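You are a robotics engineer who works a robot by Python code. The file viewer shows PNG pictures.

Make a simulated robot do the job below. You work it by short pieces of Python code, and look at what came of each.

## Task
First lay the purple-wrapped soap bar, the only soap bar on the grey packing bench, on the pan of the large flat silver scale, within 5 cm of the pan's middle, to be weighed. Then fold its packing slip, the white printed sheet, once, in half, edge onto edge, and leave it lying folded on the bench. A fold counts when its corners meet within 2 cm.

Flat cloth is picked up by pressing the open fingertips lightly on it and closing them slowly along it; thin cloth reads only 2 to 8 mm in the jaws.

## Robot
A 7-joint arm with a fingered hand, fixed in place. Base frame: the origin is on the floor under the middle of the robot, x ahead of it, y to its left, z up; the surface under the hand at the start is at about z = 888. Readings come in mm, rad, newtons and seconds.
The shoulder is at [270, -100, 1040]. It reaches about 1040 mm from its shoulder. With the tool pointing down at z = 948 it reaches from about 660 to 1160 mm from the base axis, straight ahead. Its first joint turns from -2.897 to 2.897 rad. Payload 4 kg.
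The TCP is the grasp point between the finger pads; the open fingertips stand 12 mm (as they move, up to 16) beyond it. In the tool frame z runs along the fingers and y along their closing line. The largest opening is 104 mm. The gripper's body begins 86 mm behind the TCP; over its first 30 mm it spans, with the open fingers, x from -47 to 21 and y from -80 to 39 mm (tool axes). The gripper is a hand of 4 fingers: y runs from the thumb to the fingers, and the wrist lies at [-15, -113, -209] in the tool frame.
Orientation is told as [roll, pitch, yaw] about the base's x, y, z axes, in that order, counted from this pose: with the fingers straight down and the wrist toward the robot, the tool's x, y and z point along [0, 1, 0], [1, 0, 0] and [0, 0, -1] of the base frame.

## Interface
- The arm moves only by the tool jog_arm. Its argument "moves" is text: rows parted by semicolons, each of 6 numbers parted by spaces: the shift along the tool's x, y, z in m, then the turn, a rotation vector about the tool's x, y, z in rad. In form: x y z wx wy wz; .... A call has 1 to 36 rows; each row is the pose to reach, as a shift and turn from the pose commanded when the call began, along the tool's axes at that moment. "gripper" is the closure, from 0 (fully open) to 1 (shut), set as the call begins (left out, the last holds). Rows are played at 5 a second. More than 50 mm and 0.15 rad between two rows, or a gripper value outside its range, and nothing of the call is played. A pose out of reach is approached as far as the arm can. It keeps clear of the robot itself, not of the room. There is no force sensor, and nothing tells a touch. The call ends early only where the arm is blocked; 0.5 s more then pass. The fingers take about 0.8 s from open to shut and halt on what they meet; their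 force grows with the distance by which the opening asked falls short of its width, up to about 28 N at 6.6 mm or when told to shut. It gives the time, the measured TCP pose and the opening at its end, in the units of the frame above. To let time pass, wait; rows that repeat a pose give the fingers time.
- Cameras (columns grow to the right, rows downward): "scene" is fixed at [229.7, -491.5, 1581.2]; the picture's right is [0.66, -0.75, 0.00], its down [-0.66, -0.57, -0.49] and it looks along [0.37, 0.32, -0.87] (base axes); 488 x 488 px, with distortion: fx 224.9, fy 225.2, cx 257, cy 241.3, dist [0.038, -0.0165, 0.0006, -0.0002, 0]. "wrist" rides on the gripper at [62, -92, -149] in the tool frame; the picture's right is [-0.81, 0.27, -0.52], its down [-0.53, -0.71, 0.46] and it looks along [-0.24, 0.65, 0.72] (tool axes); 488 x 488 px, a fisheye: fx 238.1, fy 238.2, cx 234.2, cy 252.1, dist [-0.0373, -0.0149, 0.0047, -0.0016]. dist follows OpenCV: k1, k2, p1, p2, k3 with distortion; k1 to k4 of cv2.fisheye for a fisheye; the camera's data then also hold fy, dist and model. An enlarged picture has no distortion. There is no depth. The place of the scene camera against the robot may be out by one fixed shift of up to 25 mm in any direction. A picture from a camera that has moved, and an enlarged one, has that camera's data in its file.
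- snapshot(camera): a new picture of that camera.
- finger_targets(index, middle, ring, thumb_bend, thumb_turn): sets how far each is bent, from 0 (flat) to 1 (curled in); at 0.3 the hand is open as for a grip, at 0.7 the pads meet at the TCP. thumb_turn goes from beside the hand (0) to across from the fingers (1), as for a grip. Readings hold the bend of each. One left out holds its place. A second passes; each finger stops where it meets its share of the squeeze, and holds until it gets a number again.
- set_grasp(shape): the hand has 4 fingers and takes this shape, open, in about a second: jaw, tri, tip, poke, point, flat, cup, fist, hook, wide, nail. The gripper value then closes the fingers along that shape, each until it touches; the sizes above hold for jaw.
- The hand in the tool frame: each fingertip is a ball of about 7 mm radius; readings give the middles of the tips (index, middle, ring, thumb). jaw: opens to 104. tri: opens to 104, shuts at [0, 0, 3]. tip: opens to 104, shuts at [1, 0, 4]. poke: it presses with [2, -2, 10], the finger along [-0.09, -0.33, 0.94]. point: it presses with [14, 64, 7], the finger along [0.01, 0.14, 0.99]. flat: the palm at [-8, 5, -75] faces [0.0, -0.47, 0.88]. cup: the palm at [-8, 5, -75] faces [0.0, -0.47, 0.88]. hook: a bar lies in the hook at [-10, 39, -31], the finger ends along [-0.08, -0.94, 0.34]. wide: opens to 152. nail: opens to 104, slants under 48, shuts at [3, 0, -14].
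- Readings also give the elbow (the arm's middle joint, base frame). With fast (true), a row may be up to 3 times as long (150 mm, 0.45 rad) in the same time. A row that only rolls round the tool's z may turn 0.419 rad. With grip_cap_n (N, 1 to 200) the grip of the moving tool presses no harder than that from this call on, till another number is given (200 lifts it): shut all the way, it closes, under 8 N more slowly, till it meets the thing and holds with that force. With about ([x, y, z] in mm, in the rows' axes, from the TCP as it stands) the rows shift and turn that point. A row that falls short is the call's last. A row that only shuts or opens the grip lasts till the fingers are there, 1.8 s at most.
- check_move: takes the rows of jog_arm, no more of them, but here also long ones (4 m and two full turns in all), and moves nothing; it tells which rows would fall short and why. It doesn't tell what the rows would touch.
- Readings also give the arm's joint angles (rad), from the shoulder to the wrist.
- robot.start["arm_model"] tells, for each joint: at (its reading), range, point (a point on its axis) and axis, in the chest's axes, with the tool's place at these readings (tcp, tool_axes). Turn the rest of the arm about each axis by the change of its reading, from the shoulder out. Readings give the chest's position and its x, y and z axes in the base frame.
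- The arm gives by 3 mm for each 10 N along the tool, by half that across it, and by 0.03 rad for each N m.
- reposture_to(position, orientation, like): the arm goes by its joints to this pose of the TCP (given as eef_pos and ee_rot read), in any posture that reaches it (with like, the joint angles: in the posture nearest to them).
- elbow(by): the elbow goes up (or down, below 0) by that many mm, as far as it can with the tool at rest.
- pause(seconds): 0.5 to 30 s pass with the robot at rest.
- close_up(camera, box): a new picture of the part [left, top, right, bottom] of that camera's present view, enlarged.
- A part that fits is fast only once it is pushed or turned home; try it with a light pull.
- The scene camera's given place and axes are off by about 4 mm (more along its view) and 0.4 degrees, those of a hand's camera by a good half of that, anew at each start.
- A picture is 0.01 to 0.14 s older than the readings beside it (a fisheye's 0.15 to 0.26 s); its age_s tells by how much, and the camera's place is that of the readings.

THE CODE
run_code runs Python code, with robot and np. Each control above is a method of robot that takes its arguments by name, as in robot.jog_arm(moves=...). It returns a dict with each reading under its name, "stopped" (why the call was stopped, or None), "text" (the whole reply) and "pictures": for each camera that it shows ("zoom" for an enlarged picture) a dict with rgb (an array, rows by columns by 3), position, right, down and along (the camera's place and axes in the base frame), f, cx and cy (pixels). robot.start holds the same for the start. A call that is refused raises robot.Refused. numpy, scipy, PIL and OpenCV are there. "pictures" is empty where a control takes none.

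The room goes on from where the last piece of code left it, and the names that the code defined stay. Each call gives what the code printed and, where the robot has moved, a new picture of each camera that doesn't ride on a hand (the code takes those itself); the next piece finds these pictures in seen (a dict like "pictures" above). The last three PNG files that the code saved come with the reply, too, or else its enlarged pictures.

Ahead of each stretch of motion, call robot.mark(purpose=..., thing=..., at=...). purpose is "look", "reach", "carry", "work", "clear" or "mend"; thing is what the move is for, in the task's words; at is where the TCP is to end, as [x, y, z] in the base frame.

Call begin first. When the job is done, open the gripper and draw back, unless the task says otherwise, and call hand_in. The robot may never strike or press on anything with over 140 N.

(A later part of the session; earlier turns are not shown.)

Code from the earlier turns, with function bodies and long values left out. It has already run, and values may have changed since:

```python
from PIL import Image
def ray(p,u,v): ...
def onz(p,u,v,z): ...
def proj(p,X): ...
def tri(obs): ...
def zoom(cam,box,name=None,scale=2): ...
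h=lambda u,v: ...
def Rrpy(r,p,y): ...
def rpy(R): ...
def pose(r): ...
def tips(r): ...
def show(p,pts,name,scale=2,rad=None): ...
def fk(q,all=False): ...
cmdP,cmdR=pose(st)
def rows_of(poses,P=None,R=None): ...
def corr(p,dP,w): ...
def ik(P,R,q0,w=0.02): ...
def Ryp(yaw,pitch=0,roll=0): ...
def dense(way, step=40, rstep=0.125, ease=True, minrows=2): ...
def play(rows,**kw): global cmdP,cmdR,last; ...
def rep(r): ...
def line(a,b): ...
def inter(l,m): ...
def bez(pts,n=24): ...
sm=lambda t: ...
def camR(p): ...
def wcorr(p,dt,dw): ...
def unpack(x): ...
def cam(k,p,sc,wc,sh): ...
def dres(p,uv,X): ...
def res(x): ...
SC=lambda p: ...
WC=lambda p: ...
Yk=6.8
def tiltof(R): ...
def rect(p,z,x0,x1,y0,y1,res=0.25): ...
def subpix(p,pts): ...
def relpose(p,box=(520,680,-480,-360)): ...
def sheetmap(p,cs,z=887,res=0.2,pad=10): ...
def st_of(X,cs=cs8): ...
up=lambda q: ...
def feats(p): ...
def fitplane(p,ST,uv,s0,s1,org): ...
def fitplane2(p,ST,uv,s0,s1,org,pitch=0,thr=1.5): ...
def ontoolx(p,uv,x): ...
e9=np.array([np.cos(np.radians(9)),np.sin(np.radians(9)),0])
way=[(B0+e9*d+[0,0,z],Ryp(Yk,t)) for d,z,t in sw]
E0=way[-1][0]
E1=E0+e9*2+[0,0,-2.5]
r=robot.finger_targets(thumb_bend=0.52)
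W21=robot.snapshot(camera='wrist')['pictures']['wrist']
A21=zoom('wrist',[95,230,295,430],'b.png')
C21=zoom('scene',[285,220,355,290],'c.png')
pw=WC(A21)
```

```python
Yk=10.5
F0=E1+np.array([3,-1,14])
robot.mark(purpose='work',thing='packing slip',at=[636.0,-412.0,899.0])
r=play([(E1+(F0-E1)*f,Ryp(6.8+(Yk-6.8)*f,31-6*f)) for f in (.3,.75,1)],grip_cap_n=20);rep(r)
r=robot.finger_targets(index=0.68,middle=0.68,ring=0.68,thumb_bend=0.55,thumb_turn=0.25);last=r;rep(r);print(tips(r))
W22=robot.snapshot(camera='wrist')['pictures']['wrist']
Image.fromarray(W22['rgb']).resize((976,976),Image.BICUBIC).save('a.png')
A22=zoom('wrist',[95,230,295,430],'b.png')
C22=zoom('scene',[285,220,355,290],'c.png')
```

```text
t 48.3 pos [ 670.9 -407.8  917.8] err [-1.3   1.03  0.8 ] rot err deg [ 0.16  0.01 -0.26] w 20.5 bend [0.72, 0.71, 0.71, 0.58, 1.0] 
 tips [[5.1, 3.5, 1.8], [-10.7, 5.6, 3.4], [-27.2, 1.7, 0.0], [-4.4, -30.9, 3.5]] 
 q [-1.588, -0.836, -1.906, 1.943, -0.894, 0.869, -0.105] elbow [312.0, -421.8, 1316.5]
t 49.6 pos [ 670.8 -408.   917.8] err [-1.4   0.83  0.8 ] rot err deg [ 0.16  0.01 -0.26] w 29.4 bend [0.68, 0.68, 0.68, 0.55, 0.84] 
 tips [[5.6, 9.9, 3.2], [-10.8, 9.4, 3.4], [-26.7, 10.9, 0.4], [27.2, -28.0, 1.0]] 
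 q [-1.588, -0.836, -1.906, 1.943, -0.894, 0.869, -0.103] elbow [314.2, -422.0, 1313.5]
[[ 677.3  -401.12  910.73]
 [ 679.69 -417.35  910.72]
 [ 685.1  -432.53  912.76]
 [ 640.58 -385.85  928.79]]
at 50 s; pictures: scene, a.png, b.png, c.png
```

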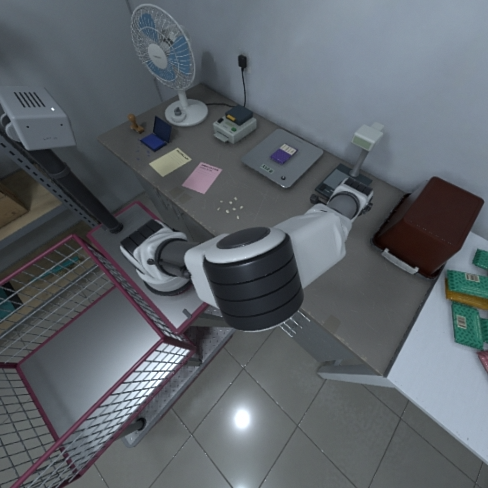

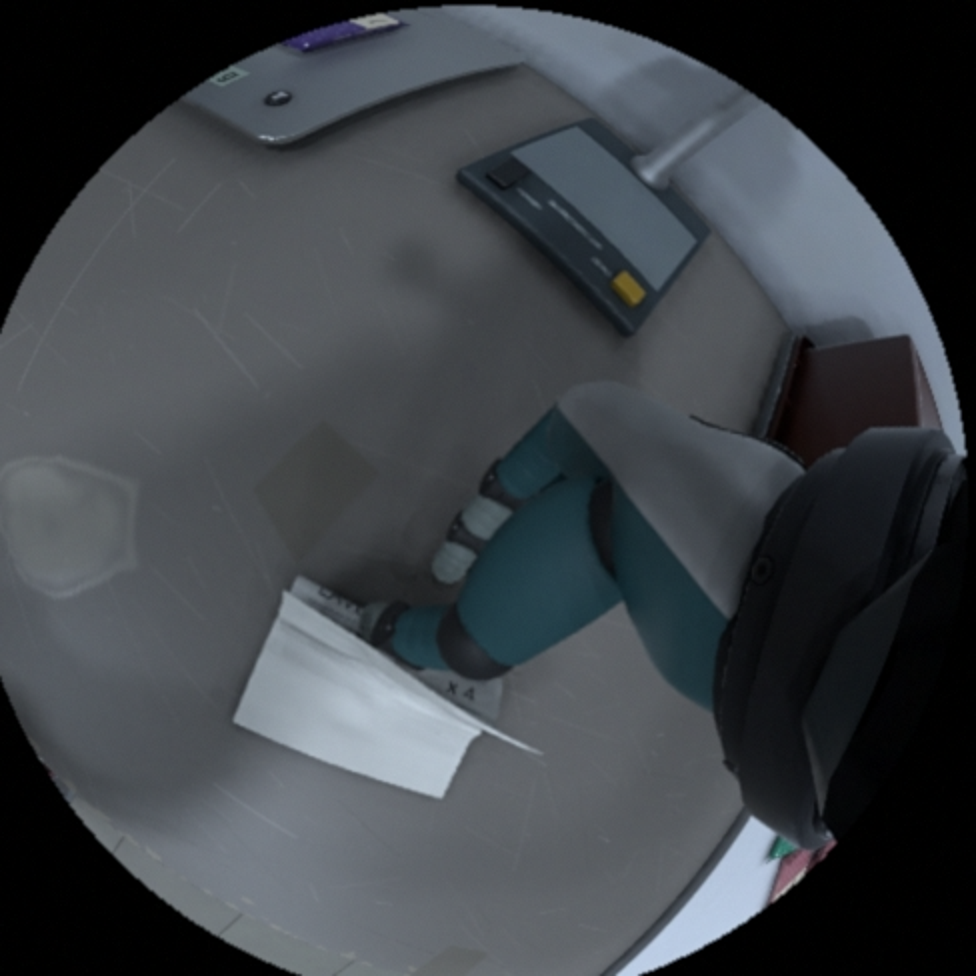

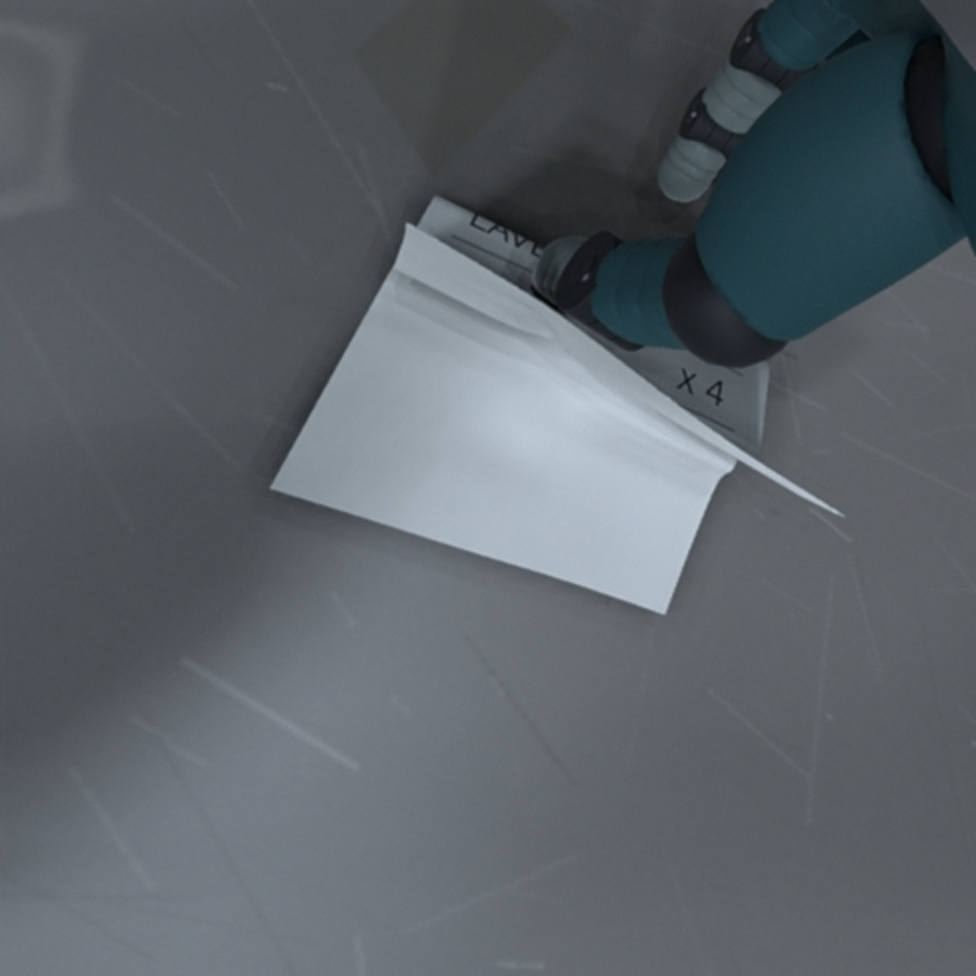

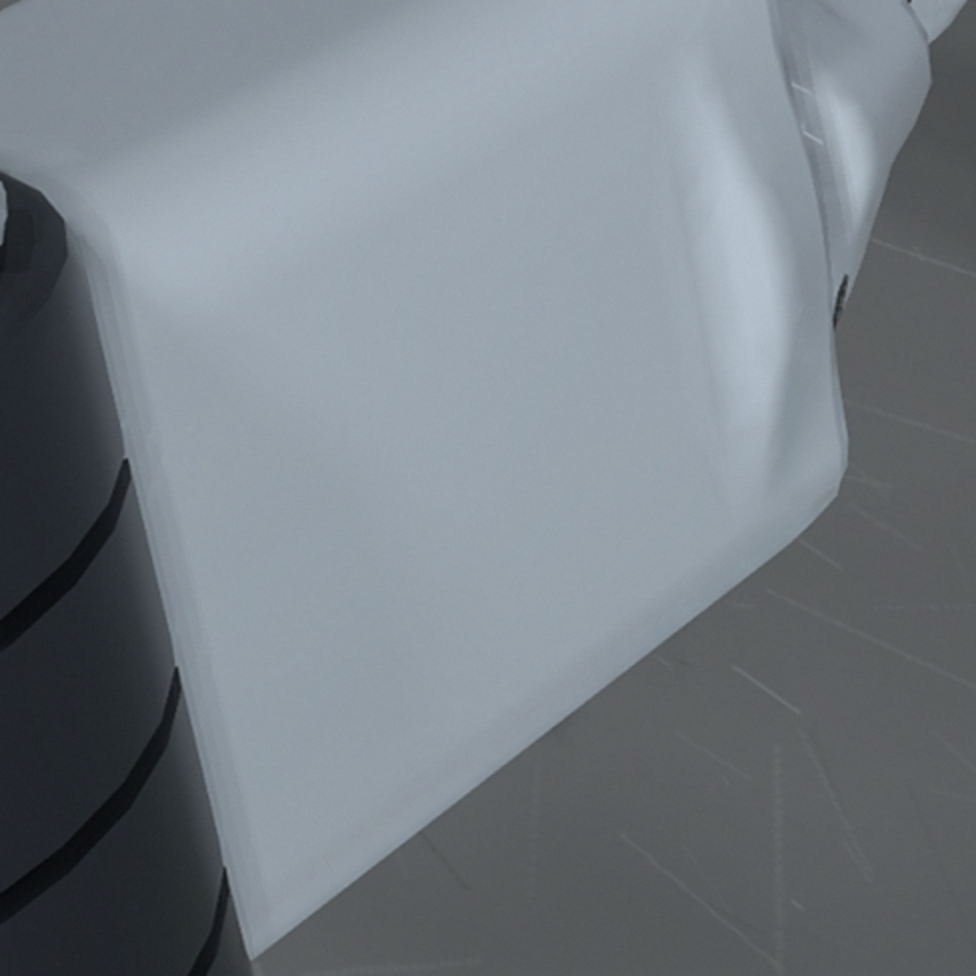

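```python
A23=zoom('wrist',[95,230,295,430],'a.png')
pw=WC(A23);print(pw['position'])
for n,uv in dict(TL=(270,489),TR=(665,614),crL=(436,196),crR=(770,362),rk=(762,448)).items():
    print(n,[onz(pw,*h(*uv),z).round(1).tolist() for z in (887,895,905)])
for n,uv in dict(BL=(407,223),BR=(845,517)).items():
    print(n,[onz(pw,*h(*uv),z).round(1).tolist() for z in (935,945,955)])
```

```text
[ 640.26 -353.05 1094.12]
TL [[562.2, -376.8, 887.0], [565.2, -375.9, 895.0], [569.0, -374.8, 905.0]]
TR [[589.6, -480.5, 887.0], [591.6, -475.5, 895.0], [594.0, -469.4, 905.0]]
crL [[635.1, -358.8, 887.0], [635.3, -358.6, 895.0], [635.6, -358.3, 905.0]]
crR [[658.7, -464.0, 887.0], [657.9, -459.7, 895.0], [657.1, -454.3, 905.0]]
rk [[638.5, -477.4, 887.0], [638.6, -472.6, 895.0], [638.7, -466.6, 905.0]]
BL [[629.1, -356.9, 935.0], [629.8, -356.7, 945.0], [630.5, -356.4, 955.0]]
BR [[638.9, -476.1, 935.0], [639.0, -468.4, 945.0], [639.1, -460.7, 955.0]]
at 50 s; pictures: a.png
```

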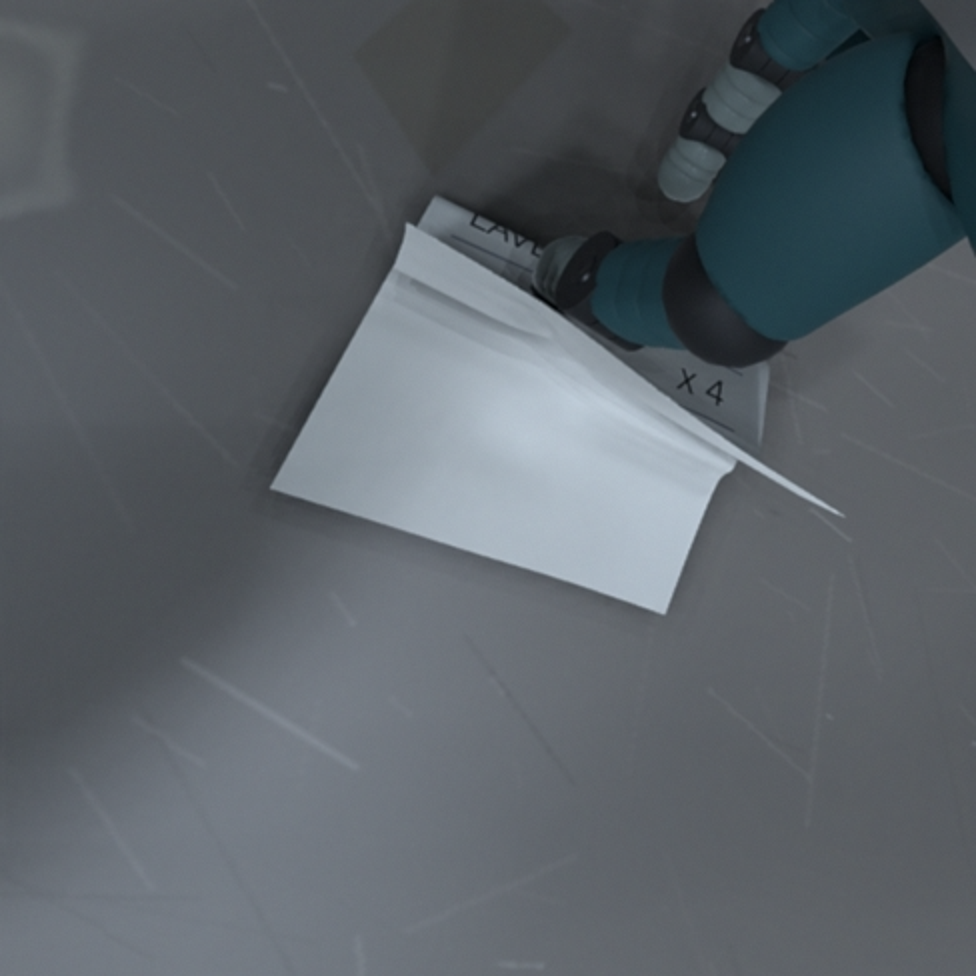

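```python
r=robot.finger_targets(thumb_bend=0.72,thumb_turn=0.0);last=r;rep(r);print(tips(r));print(r['text'])
W24=robot.snapshot(camera='wrist')['pictures']['wrist']
Image.fromarray(W24['rgb']).resize((976,976),Image.BICUBIC).save('a.png')
A24=zoom('wrist',[95,230,295,430],'b.png')
```

```text
t 50.9 pos [ 670.8 -408.   917.8] err [-1.4   0.83  0.8 ] rot err deg [ 0.16  0.01 -0.26] w 27.8 bend [0.68, 0.68, 0.68, 0.73, 0.69] 
 tips [[5.6, 9.9, 3.2], [-10.8, 9.4, 3.4], [-26.7, 10.9, 0.4], [45.3, -4.8, -5.6]] 
 q [-1.588, -0.836, -1.906, 1.943, -0.894, 0.869, -0.103] elbow [314.2, -422.0, 1313.5]
[[ 677.3  -401.12  910.73]
 [ 679.69 -417.35  910.72]
 [ 685.1  -432.53  912.76]
 [ 660.8  -363.79  925.03]]
t: 50.9
eef_pos: [670.8, -408.0, 917.8]
ee_rot: [0.003, 0.436, 0.18]
width: 27.8
shape: fingers
bend: [0.68, 0.68, 0.68, 0.73, 0.69]
fingertips: [[5.6, 9.9, 3.2], [-10.8, 9.4, 3.4], [-26.7, 10.9, 0.4], [45.3, -4.8, -5.6]]
joint angles: [-1.588, -0.836, -1.906, 1.943, -0.894, 0.869, -0.103]
elbow: [314.2, -422.0, 1313.5]
chest position: [270.8, -1.7, 1039.0]
chest axes: [[1.0, 0.0, -0.0015], [0.0, 1.0, 0.002], [0.0015, -0.002, 1.0]]
at 51 s; pictures: scene, a.png, b.png
```

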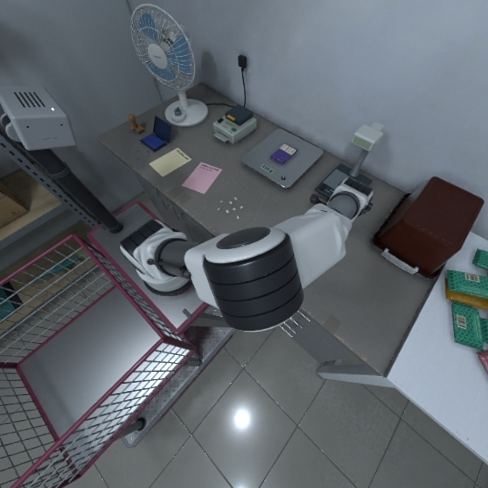

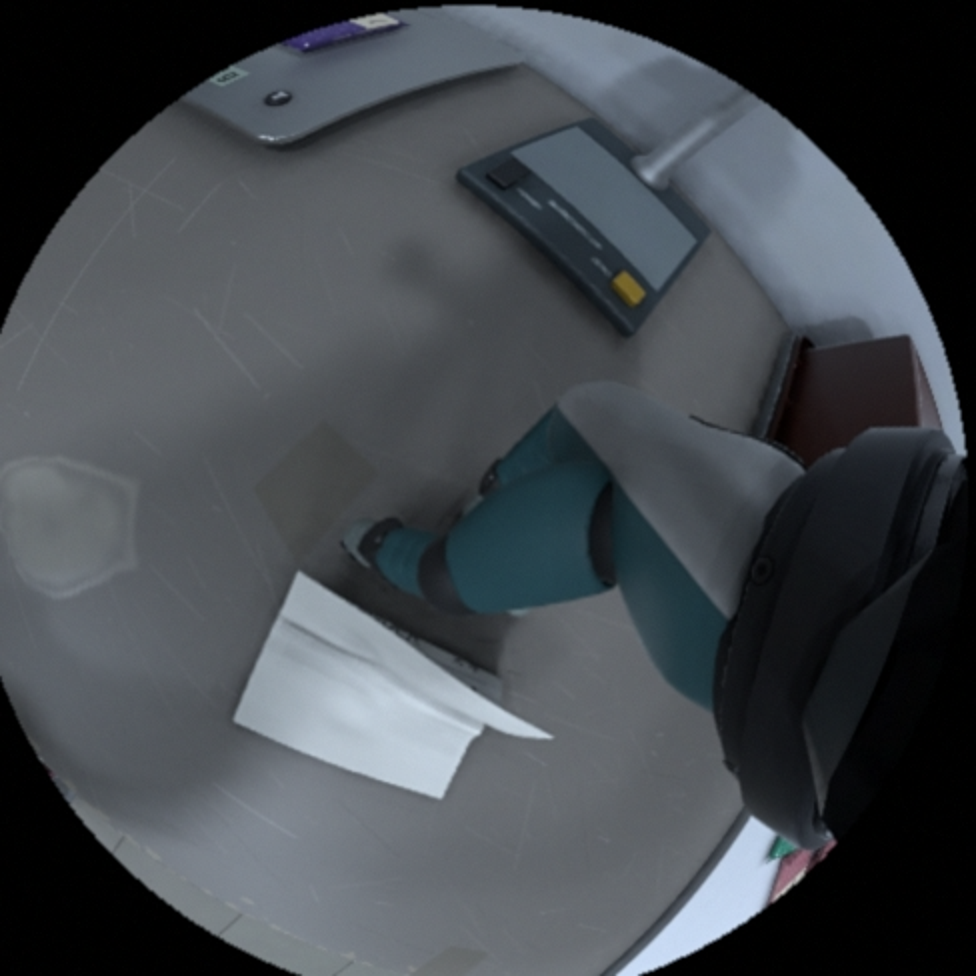

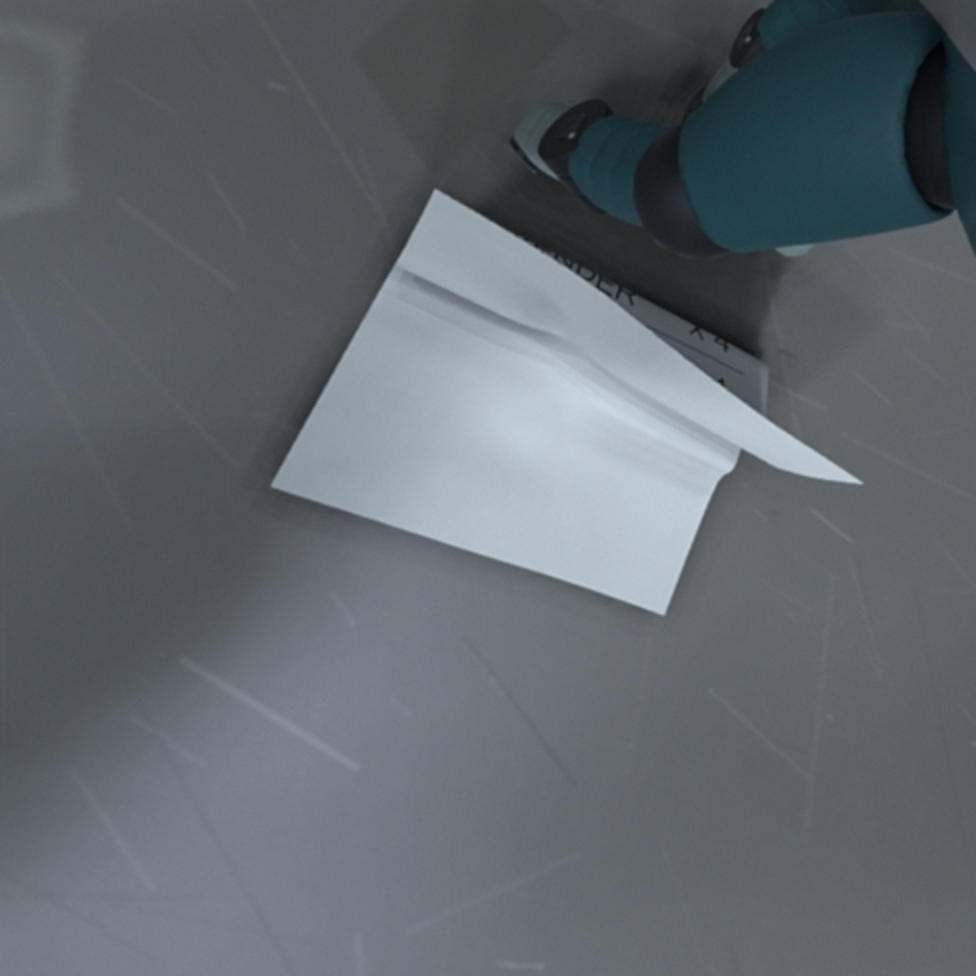

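```python
Yk=12.7
ft=np.array([-2.6,9.65,3.3])
def at(pt,R,off): return (np.array(pt,float)-R@off,R)
bias=np.array([-1.2,1.0,1.0])
Rq=Ryp(Yk,33)
pin=np.array([641.0,-412.0,0])-bias
way=[at(pin+[20,3,909.5],Ryp(12,31),ft),at(pin+[2,0.4,908],Rq,ft),at(pin+[0,0,903],Rq,ft),at(pin+[0,0,893.5],Rq,ft)]
rows=dense(way,step=7,rstep=0.06);print(len(rows))
robot.mark(purpose='work',thing='packing slip',at=[float(x) for x in way[-1][0]])
r=play(rows);rep(r);print(tips(r))
A25=zoom('wrist',[95,210,295,410],'a.png')
C25=zoom('scene',[285,220,355,290],'c.png')
```

```text
10
t 53.4 pos [ 635.7 -409.5  903.1] err [0.21 2.35 2.58] rot err deg [-0.27 -0.12 -0.14] w 55.7 bend [0.69, 0.69, 0.68, 0.75, 0.34] 
 tips [[6.0, 9.1, 2.1], [-10.9, 8.6, 3.9], [-26.7, 10.9, 0.4], [70.8, 2.0, -24.2]] 
 q [-1.609, -0.822, -1.953, 1.972, -0.916, 0.953, -0.12] elbow [320.7, -420.1, 1317.8]
[[ 640.74 -402.26  896.36]
 [ 643.05 -419.07  895.21]
 [ 650.23 -433.65  896.97]
 [ 634.76 -337.07  921.96]]
at 53 s; pictures: scene, a.png, c.png
```

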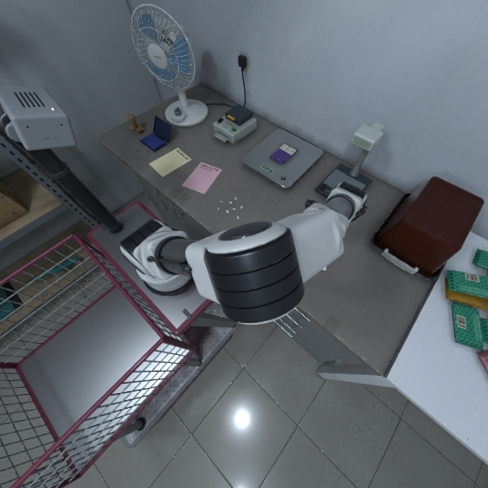

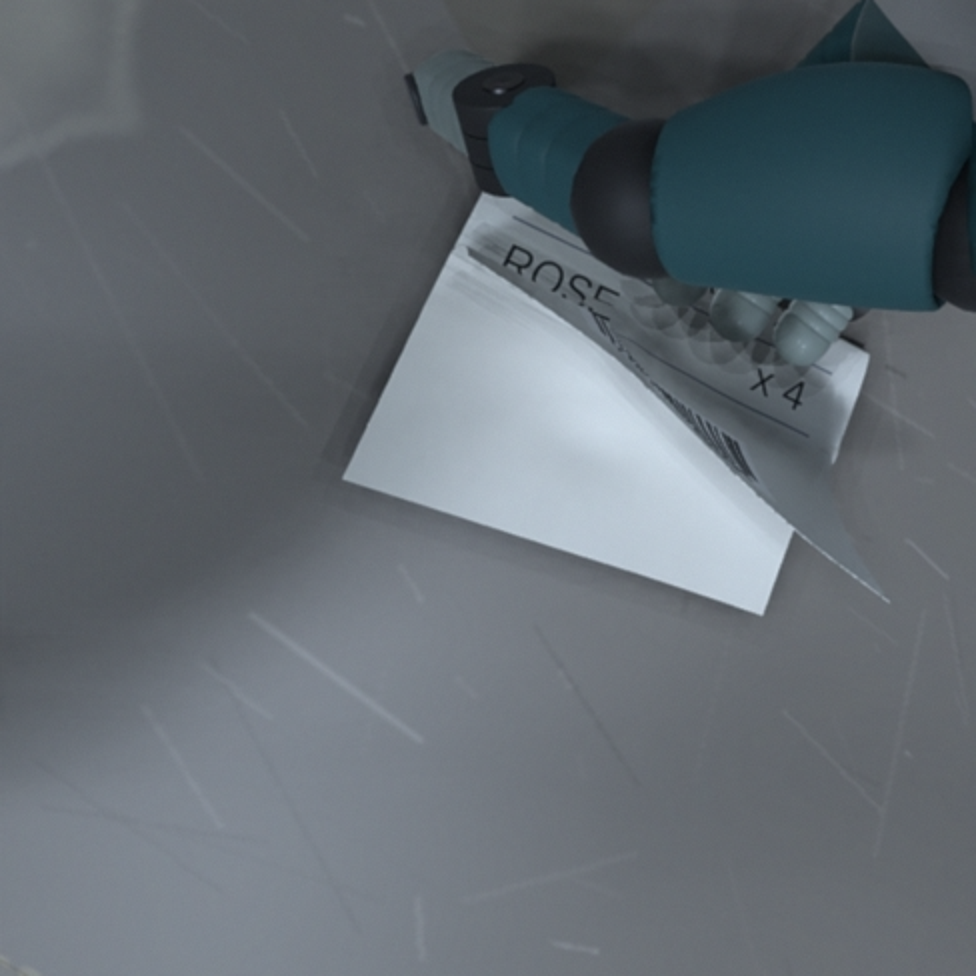

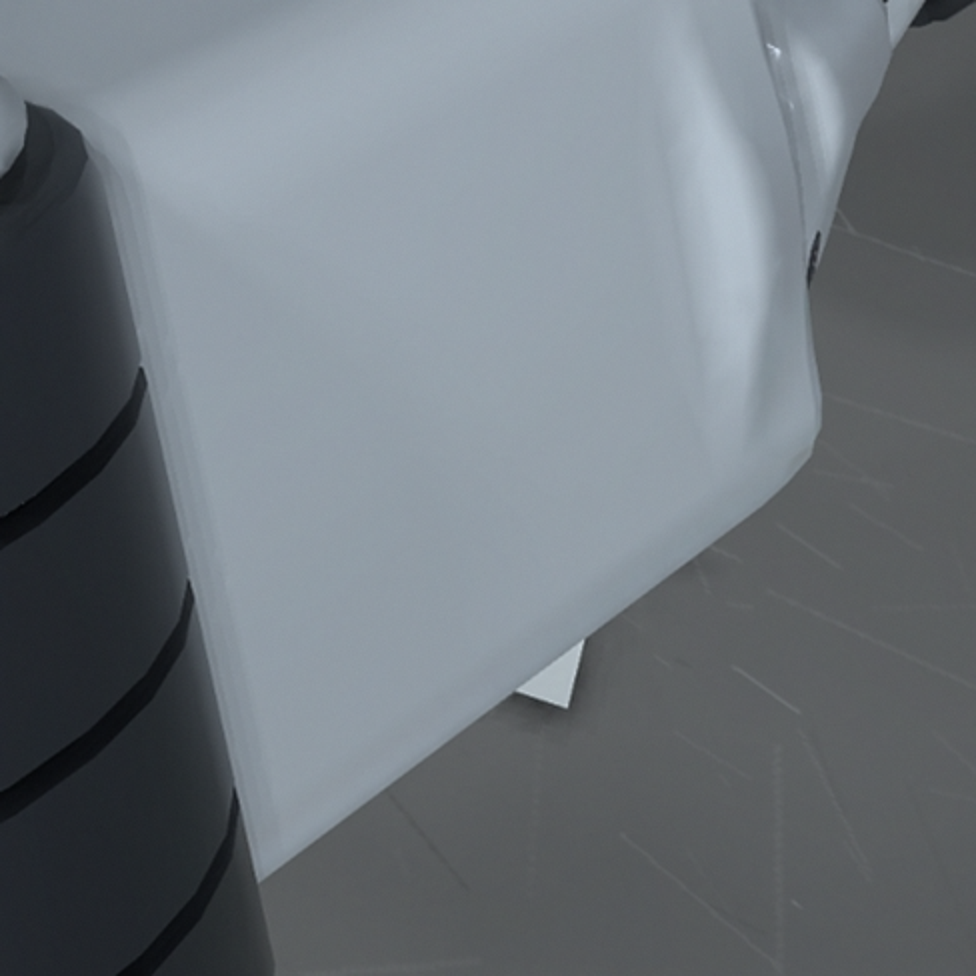

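```python
pw=WC(A25);print(pw['position'])
print('TR',tri([(pw,*h(763,615)),(SC(C25),*h(568,709))]))
for n,uv in dict(TL=(342,479),TR=(763,615),crR=(870,354),rk=(833,463),l48R=(808,436),l64R=(831,373),l64L=(513,217),lk=(455,250)).items():
    print(n,[onz(pw,*h(*uv),z).round(1).tolist() for z in (887,892,900)])
for n,uv in dict(BL=(465,248),BR=(889,602)).items():
    print(n,[onz(pw,*h(*uv),z).round(1).tolist() for z in (915,925,935)])
D25=zoom('wrist',[165,265,245,345],'a.png')
E25=zoom('wrist',[215,300,300,385],'b.png')
```

```text
[ 626.37 -350.43 1080.86]
TR (array([ 596.42, -477.76,  893.45]), [np.float64(0.5224440552890921), np.float64(0.5224440552891998)])
TL [[558.9, -381.0, 887.0], [560.6, -380.2, 892.0], [563.4, -378.9, 900.0]]
TR [[595.7, -482.6, 887.0], [596.5, -479.2, 892.0], [597.8, -473.8, 900.0]]
crR [[662.5, -458.4, 887.0], [661.5, -455.6, 892.0], [660.0, -451.2, 900.0]]
rk [[635.3, -470.5, 887.0], [635.1, -467.4, 892.0], [634.7, -462.4, 900.0]]
l48R [[635.8, -460.0, 887.0], [635.6, -457.2, 892.0], [635.2, -452.6, 900.0]]
l64R [[651.6, -453.4, 887.0], [650.9, -450.8, 892.0], [649.9, -446.5, 900.0]]
l64L [[624.7, -366.8, 887.0], [624.7, -366.4, 892.0], [624.8, -365.7, 900.0]]
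lk [[610.6, -362.9, 887.0], [611.0, -362.6, 892.0], [611.6, -362.1, 900.0]]
BL [[614.4, -362.2, 915.0], [615.1, -361.5, 925.0], [615.8, -360.8, 935.0]]
BR [[620.4, -486.6, 915.0], [620.7, -478.4, 925.0], [621.1, -470.1, 935.0]]
at 53 s; pictures: a.png, b.png
```

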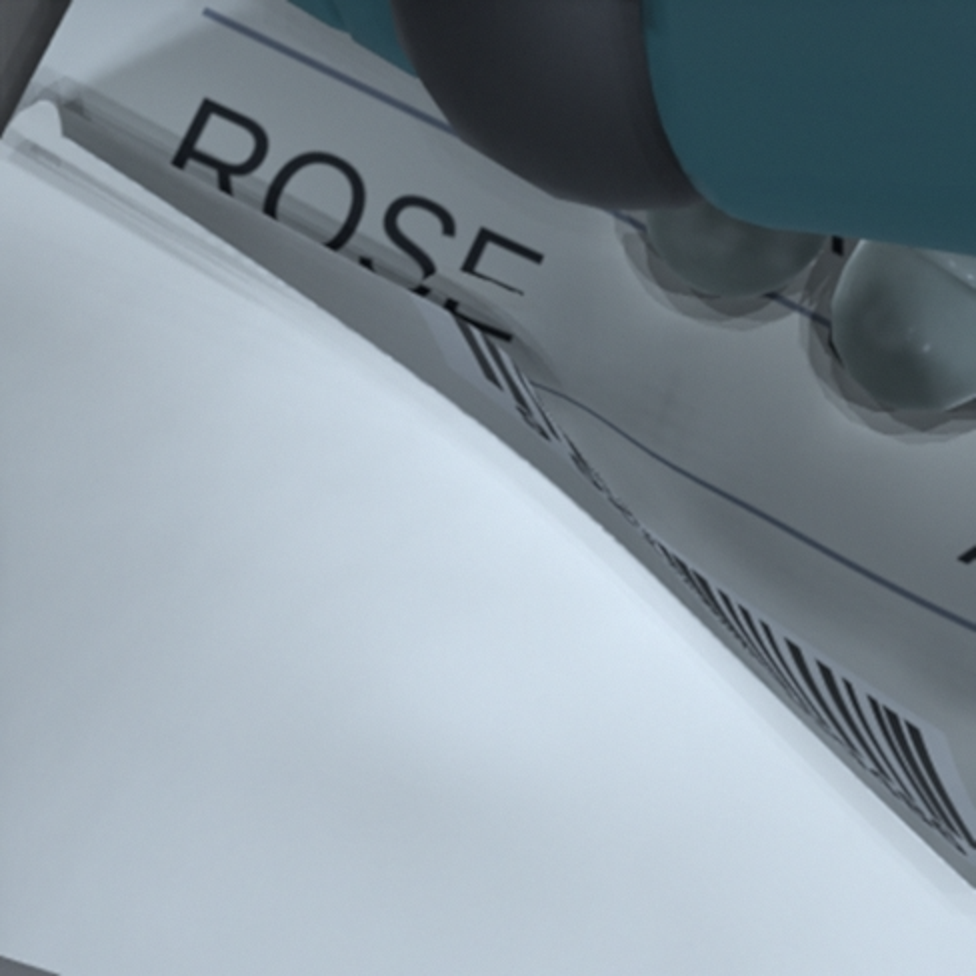

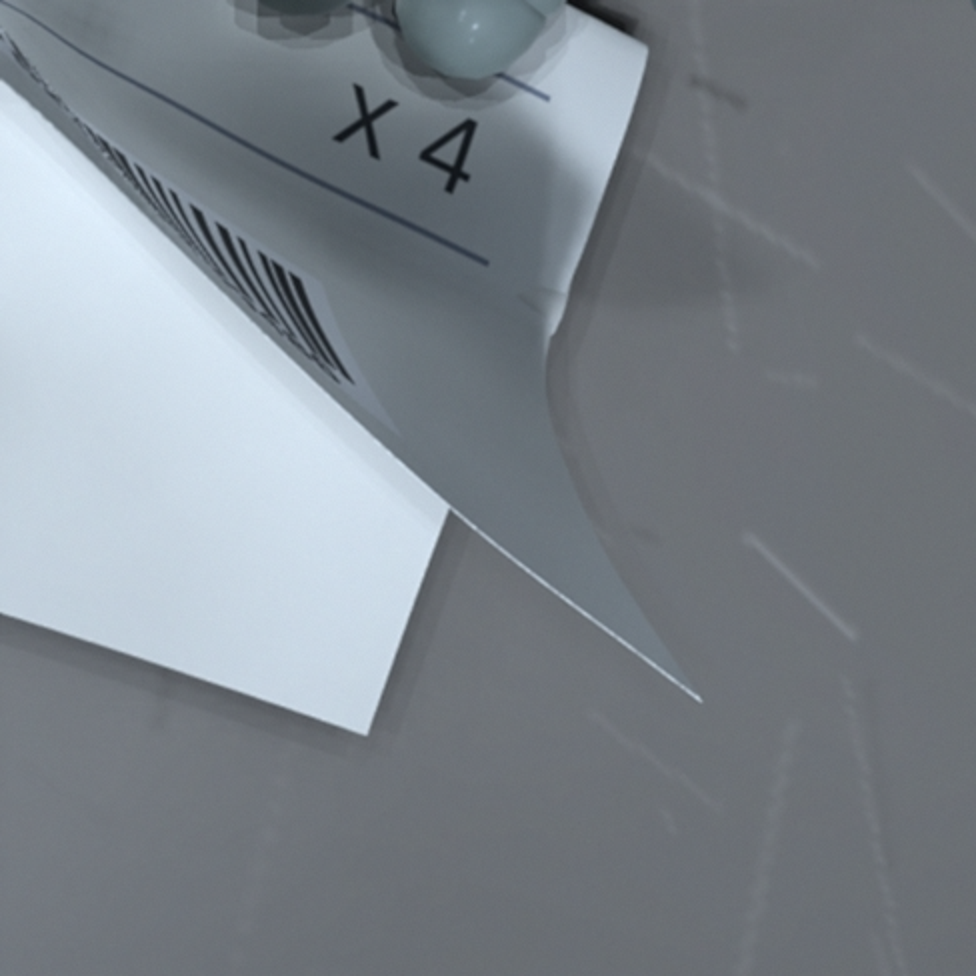

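```python
r=play([(cmdP+[0,0,-0.7],cmdR)],gripper=0.95,grip_cap_n=20);rep(r);print(tips(r))
A26=zoom('wrist',[95,210,295,410],'a.png')
```

```text
t 54.5 pos [ 636.  -409.5  902.6] err [0.51 2.35 2.78] rot err deg [-0.28 -0.29 -0.11] w 16.5 bend [0.7, 0.71, 0.67, 0.65, 0.99] 
 tips [[4.5, 10.7, 2.1], [-10.7, 9.0, 1.0], [-26.6, 11.4, -0.4], [5.6, -2.7, -2.3]] 
 q [-1.607, -0.824, -1.953, 1.974, -0.918, 0.949, -0.12] elbow [318.3, -420.7, 1317.0]
[[ 642.7  -403.44  895.02]
 [ 645.2  -418.44  896.95]
 [ 651.37 -433.36  896.92]
 [ 633.77 -404.24  905.96]]
at 55 s; pictures: scene, a.png
```

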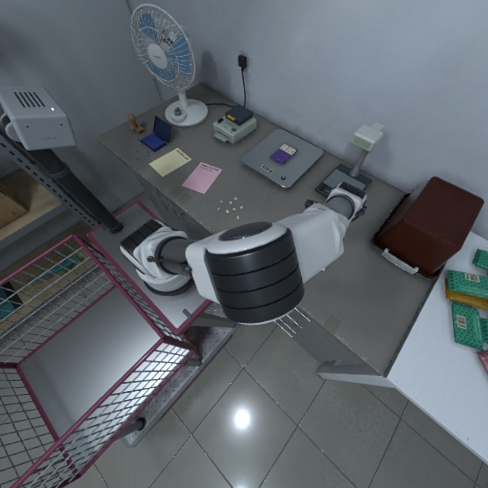

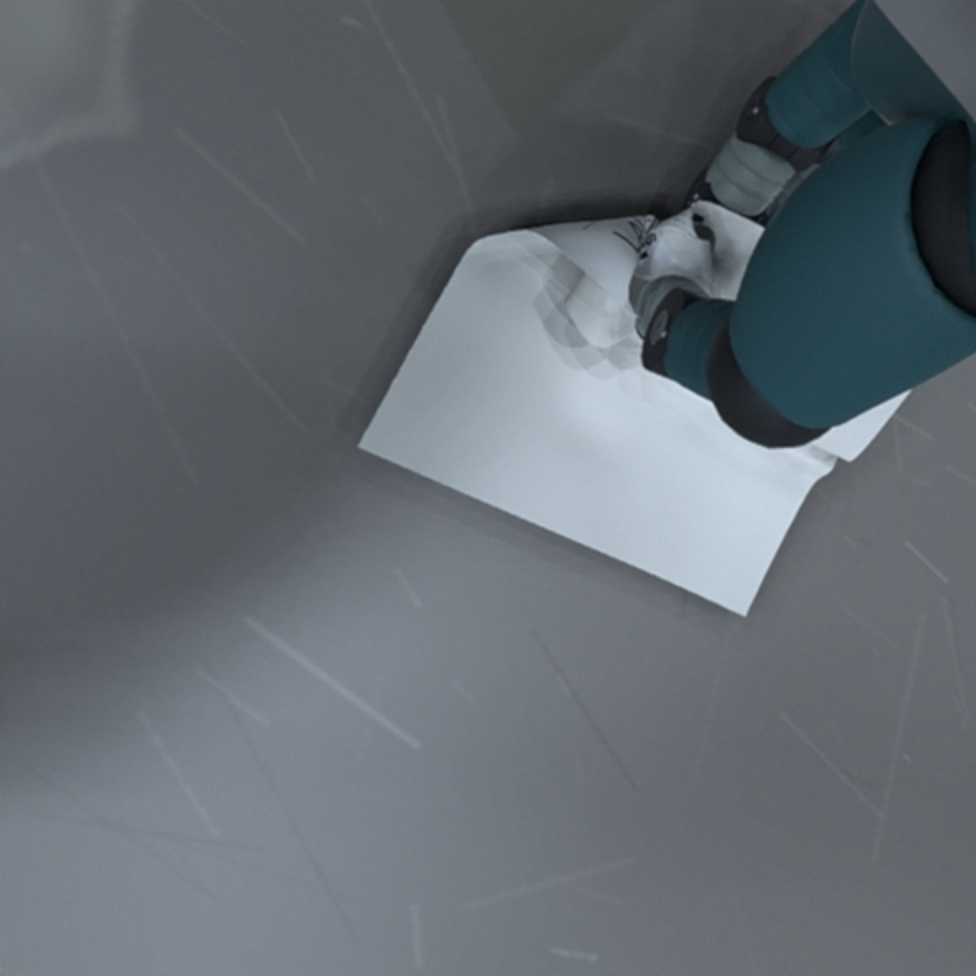

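```python
A27=zoom('wrist',[95,210,295,410],'a.png')
D27=zoom('wrist',[180,240,270,330],'b.png')
E27=zoom('wrist',[225,280,305,360],'c.png')
```

```text
at 55 s; pictures: a.png, b.png, c.png
```

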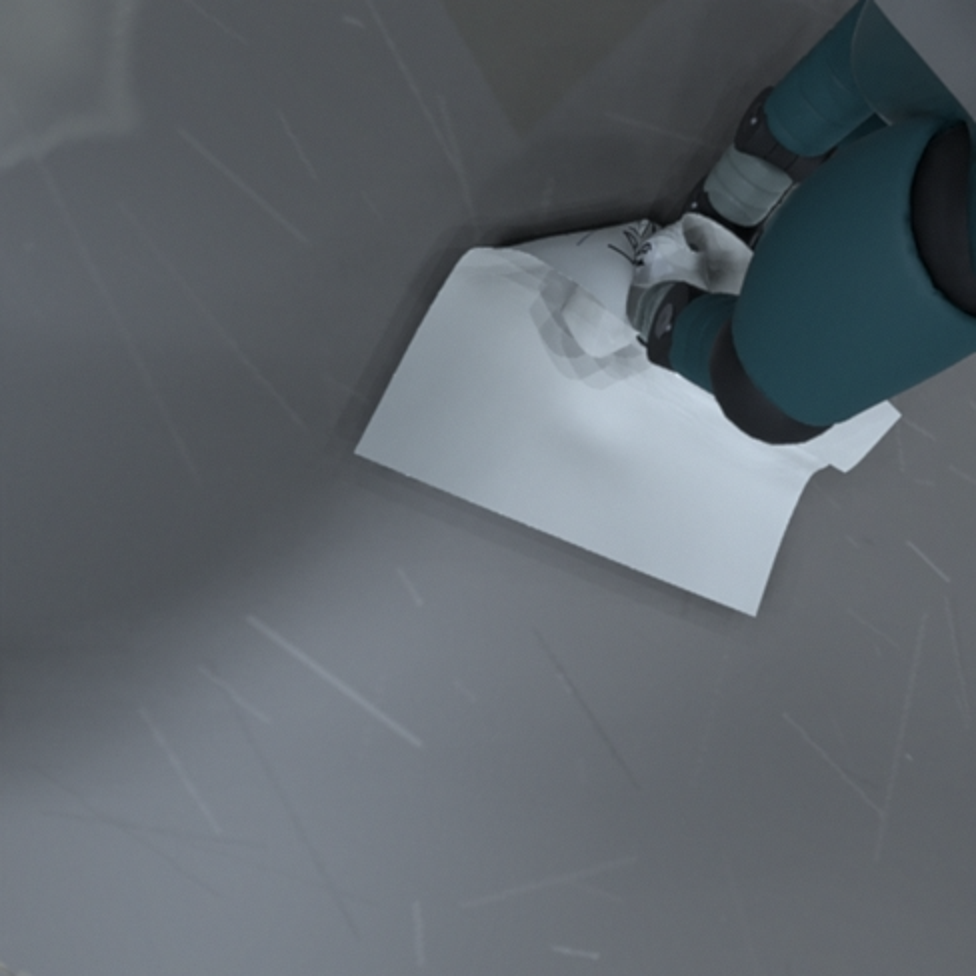

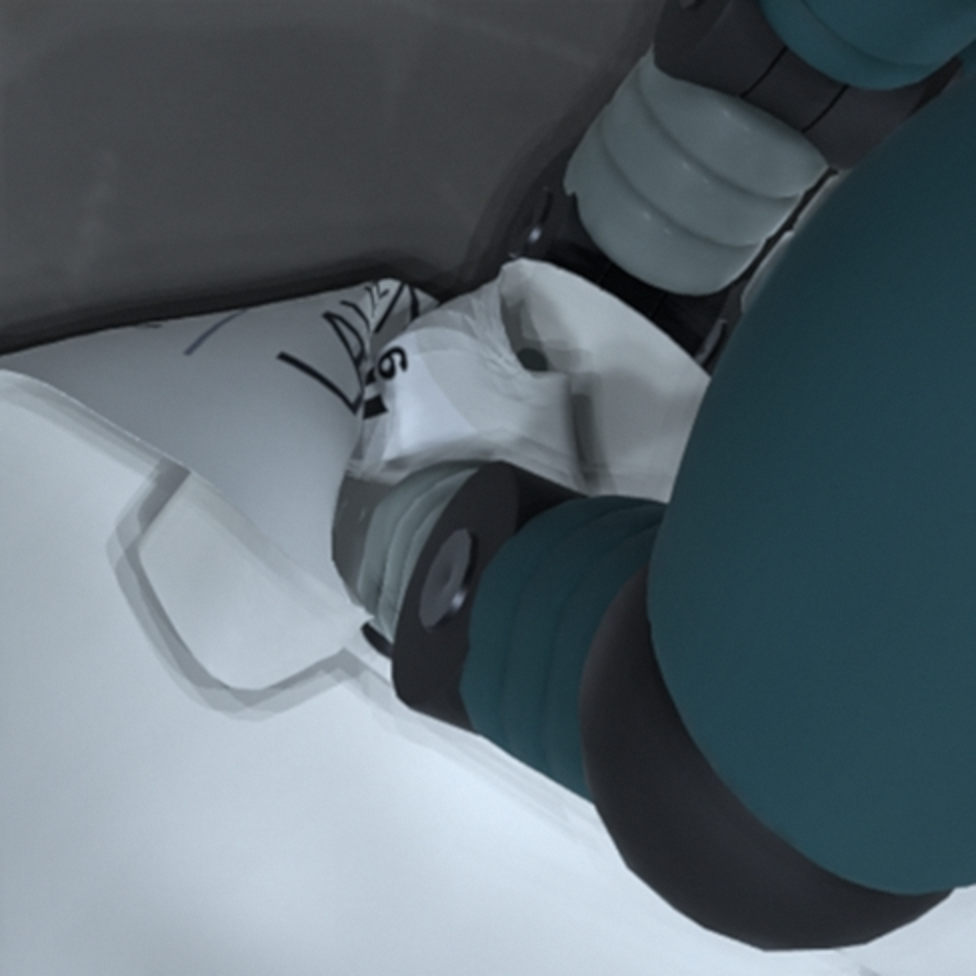

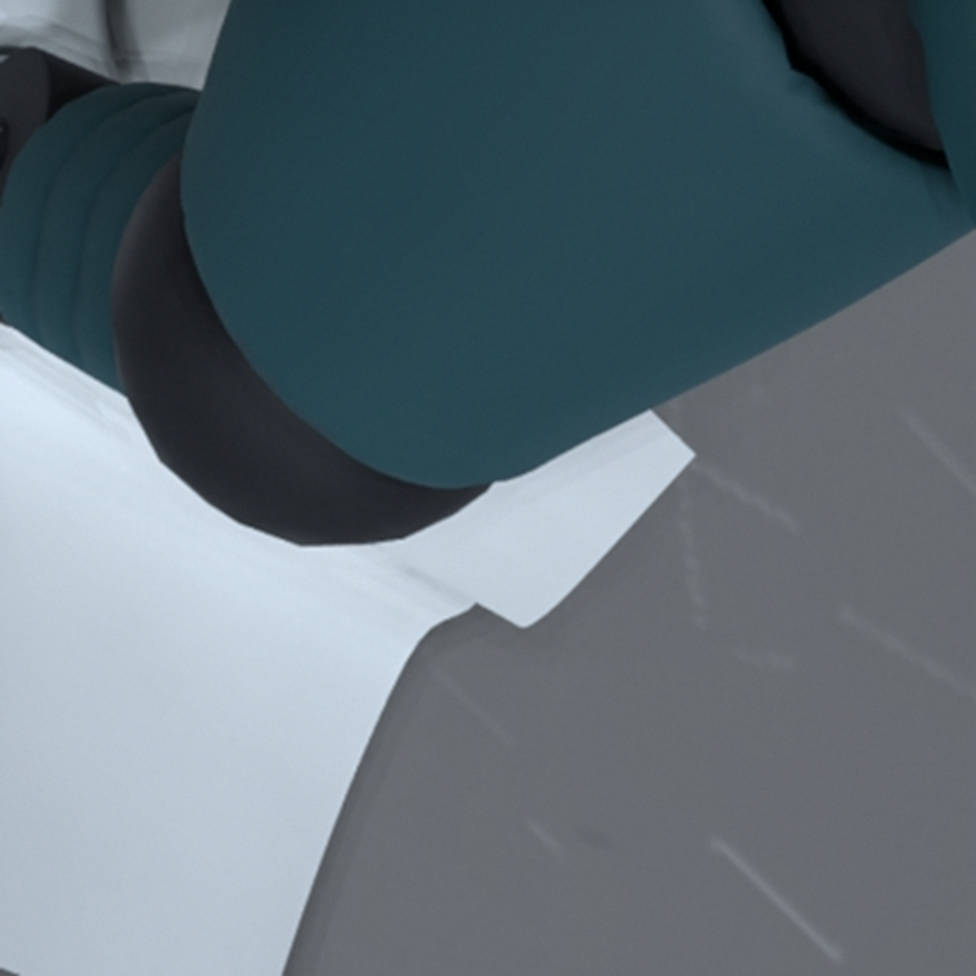

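```python
robot.mark(purpose='mend',thing='packing slip',at=[float(x) for x in cmdP])
r=robot.finger_targets(thumb_bend=0.38);last=r;rep(r);print(tips(r))
A28=zoom('wrist',[95,210,295,410],'a.png')
D28=zoom('wrist',[170,230,280,340],'b.png')
A28=zoom('wrist',[95,210,295,410],'c.png')
```

```text
t 56.5 pos [ 633.8 -411.1  902.7] err [-1.69  0.75  2.88] rot err deg [-0.25 -0.23 -0.19] w 33.5 bend [0.74, 0.72, 0.71, 0.41, 1.0] 
 tips [[4.5, -1.1, -0.9], [-11.4, 3.9, 1.4], [-26.5, 4.8, -0.2], [-7.3, -48.2, 3.8]] 
 q [-1.609, -0.824, -1.957, 1.974, -0.92, 0.951, -0.12] elbow [318.3, -420.7, 1317.0]
[[ 632.4  -406.79  904.03]
 [ 638.73 -421.7   899.47]
 [ 643.58 -436.09  900.4 ]
 [ 593.8  -427.33  925.68]]
at 56 s; pictures: scene, a.png, b.png, c.png
```

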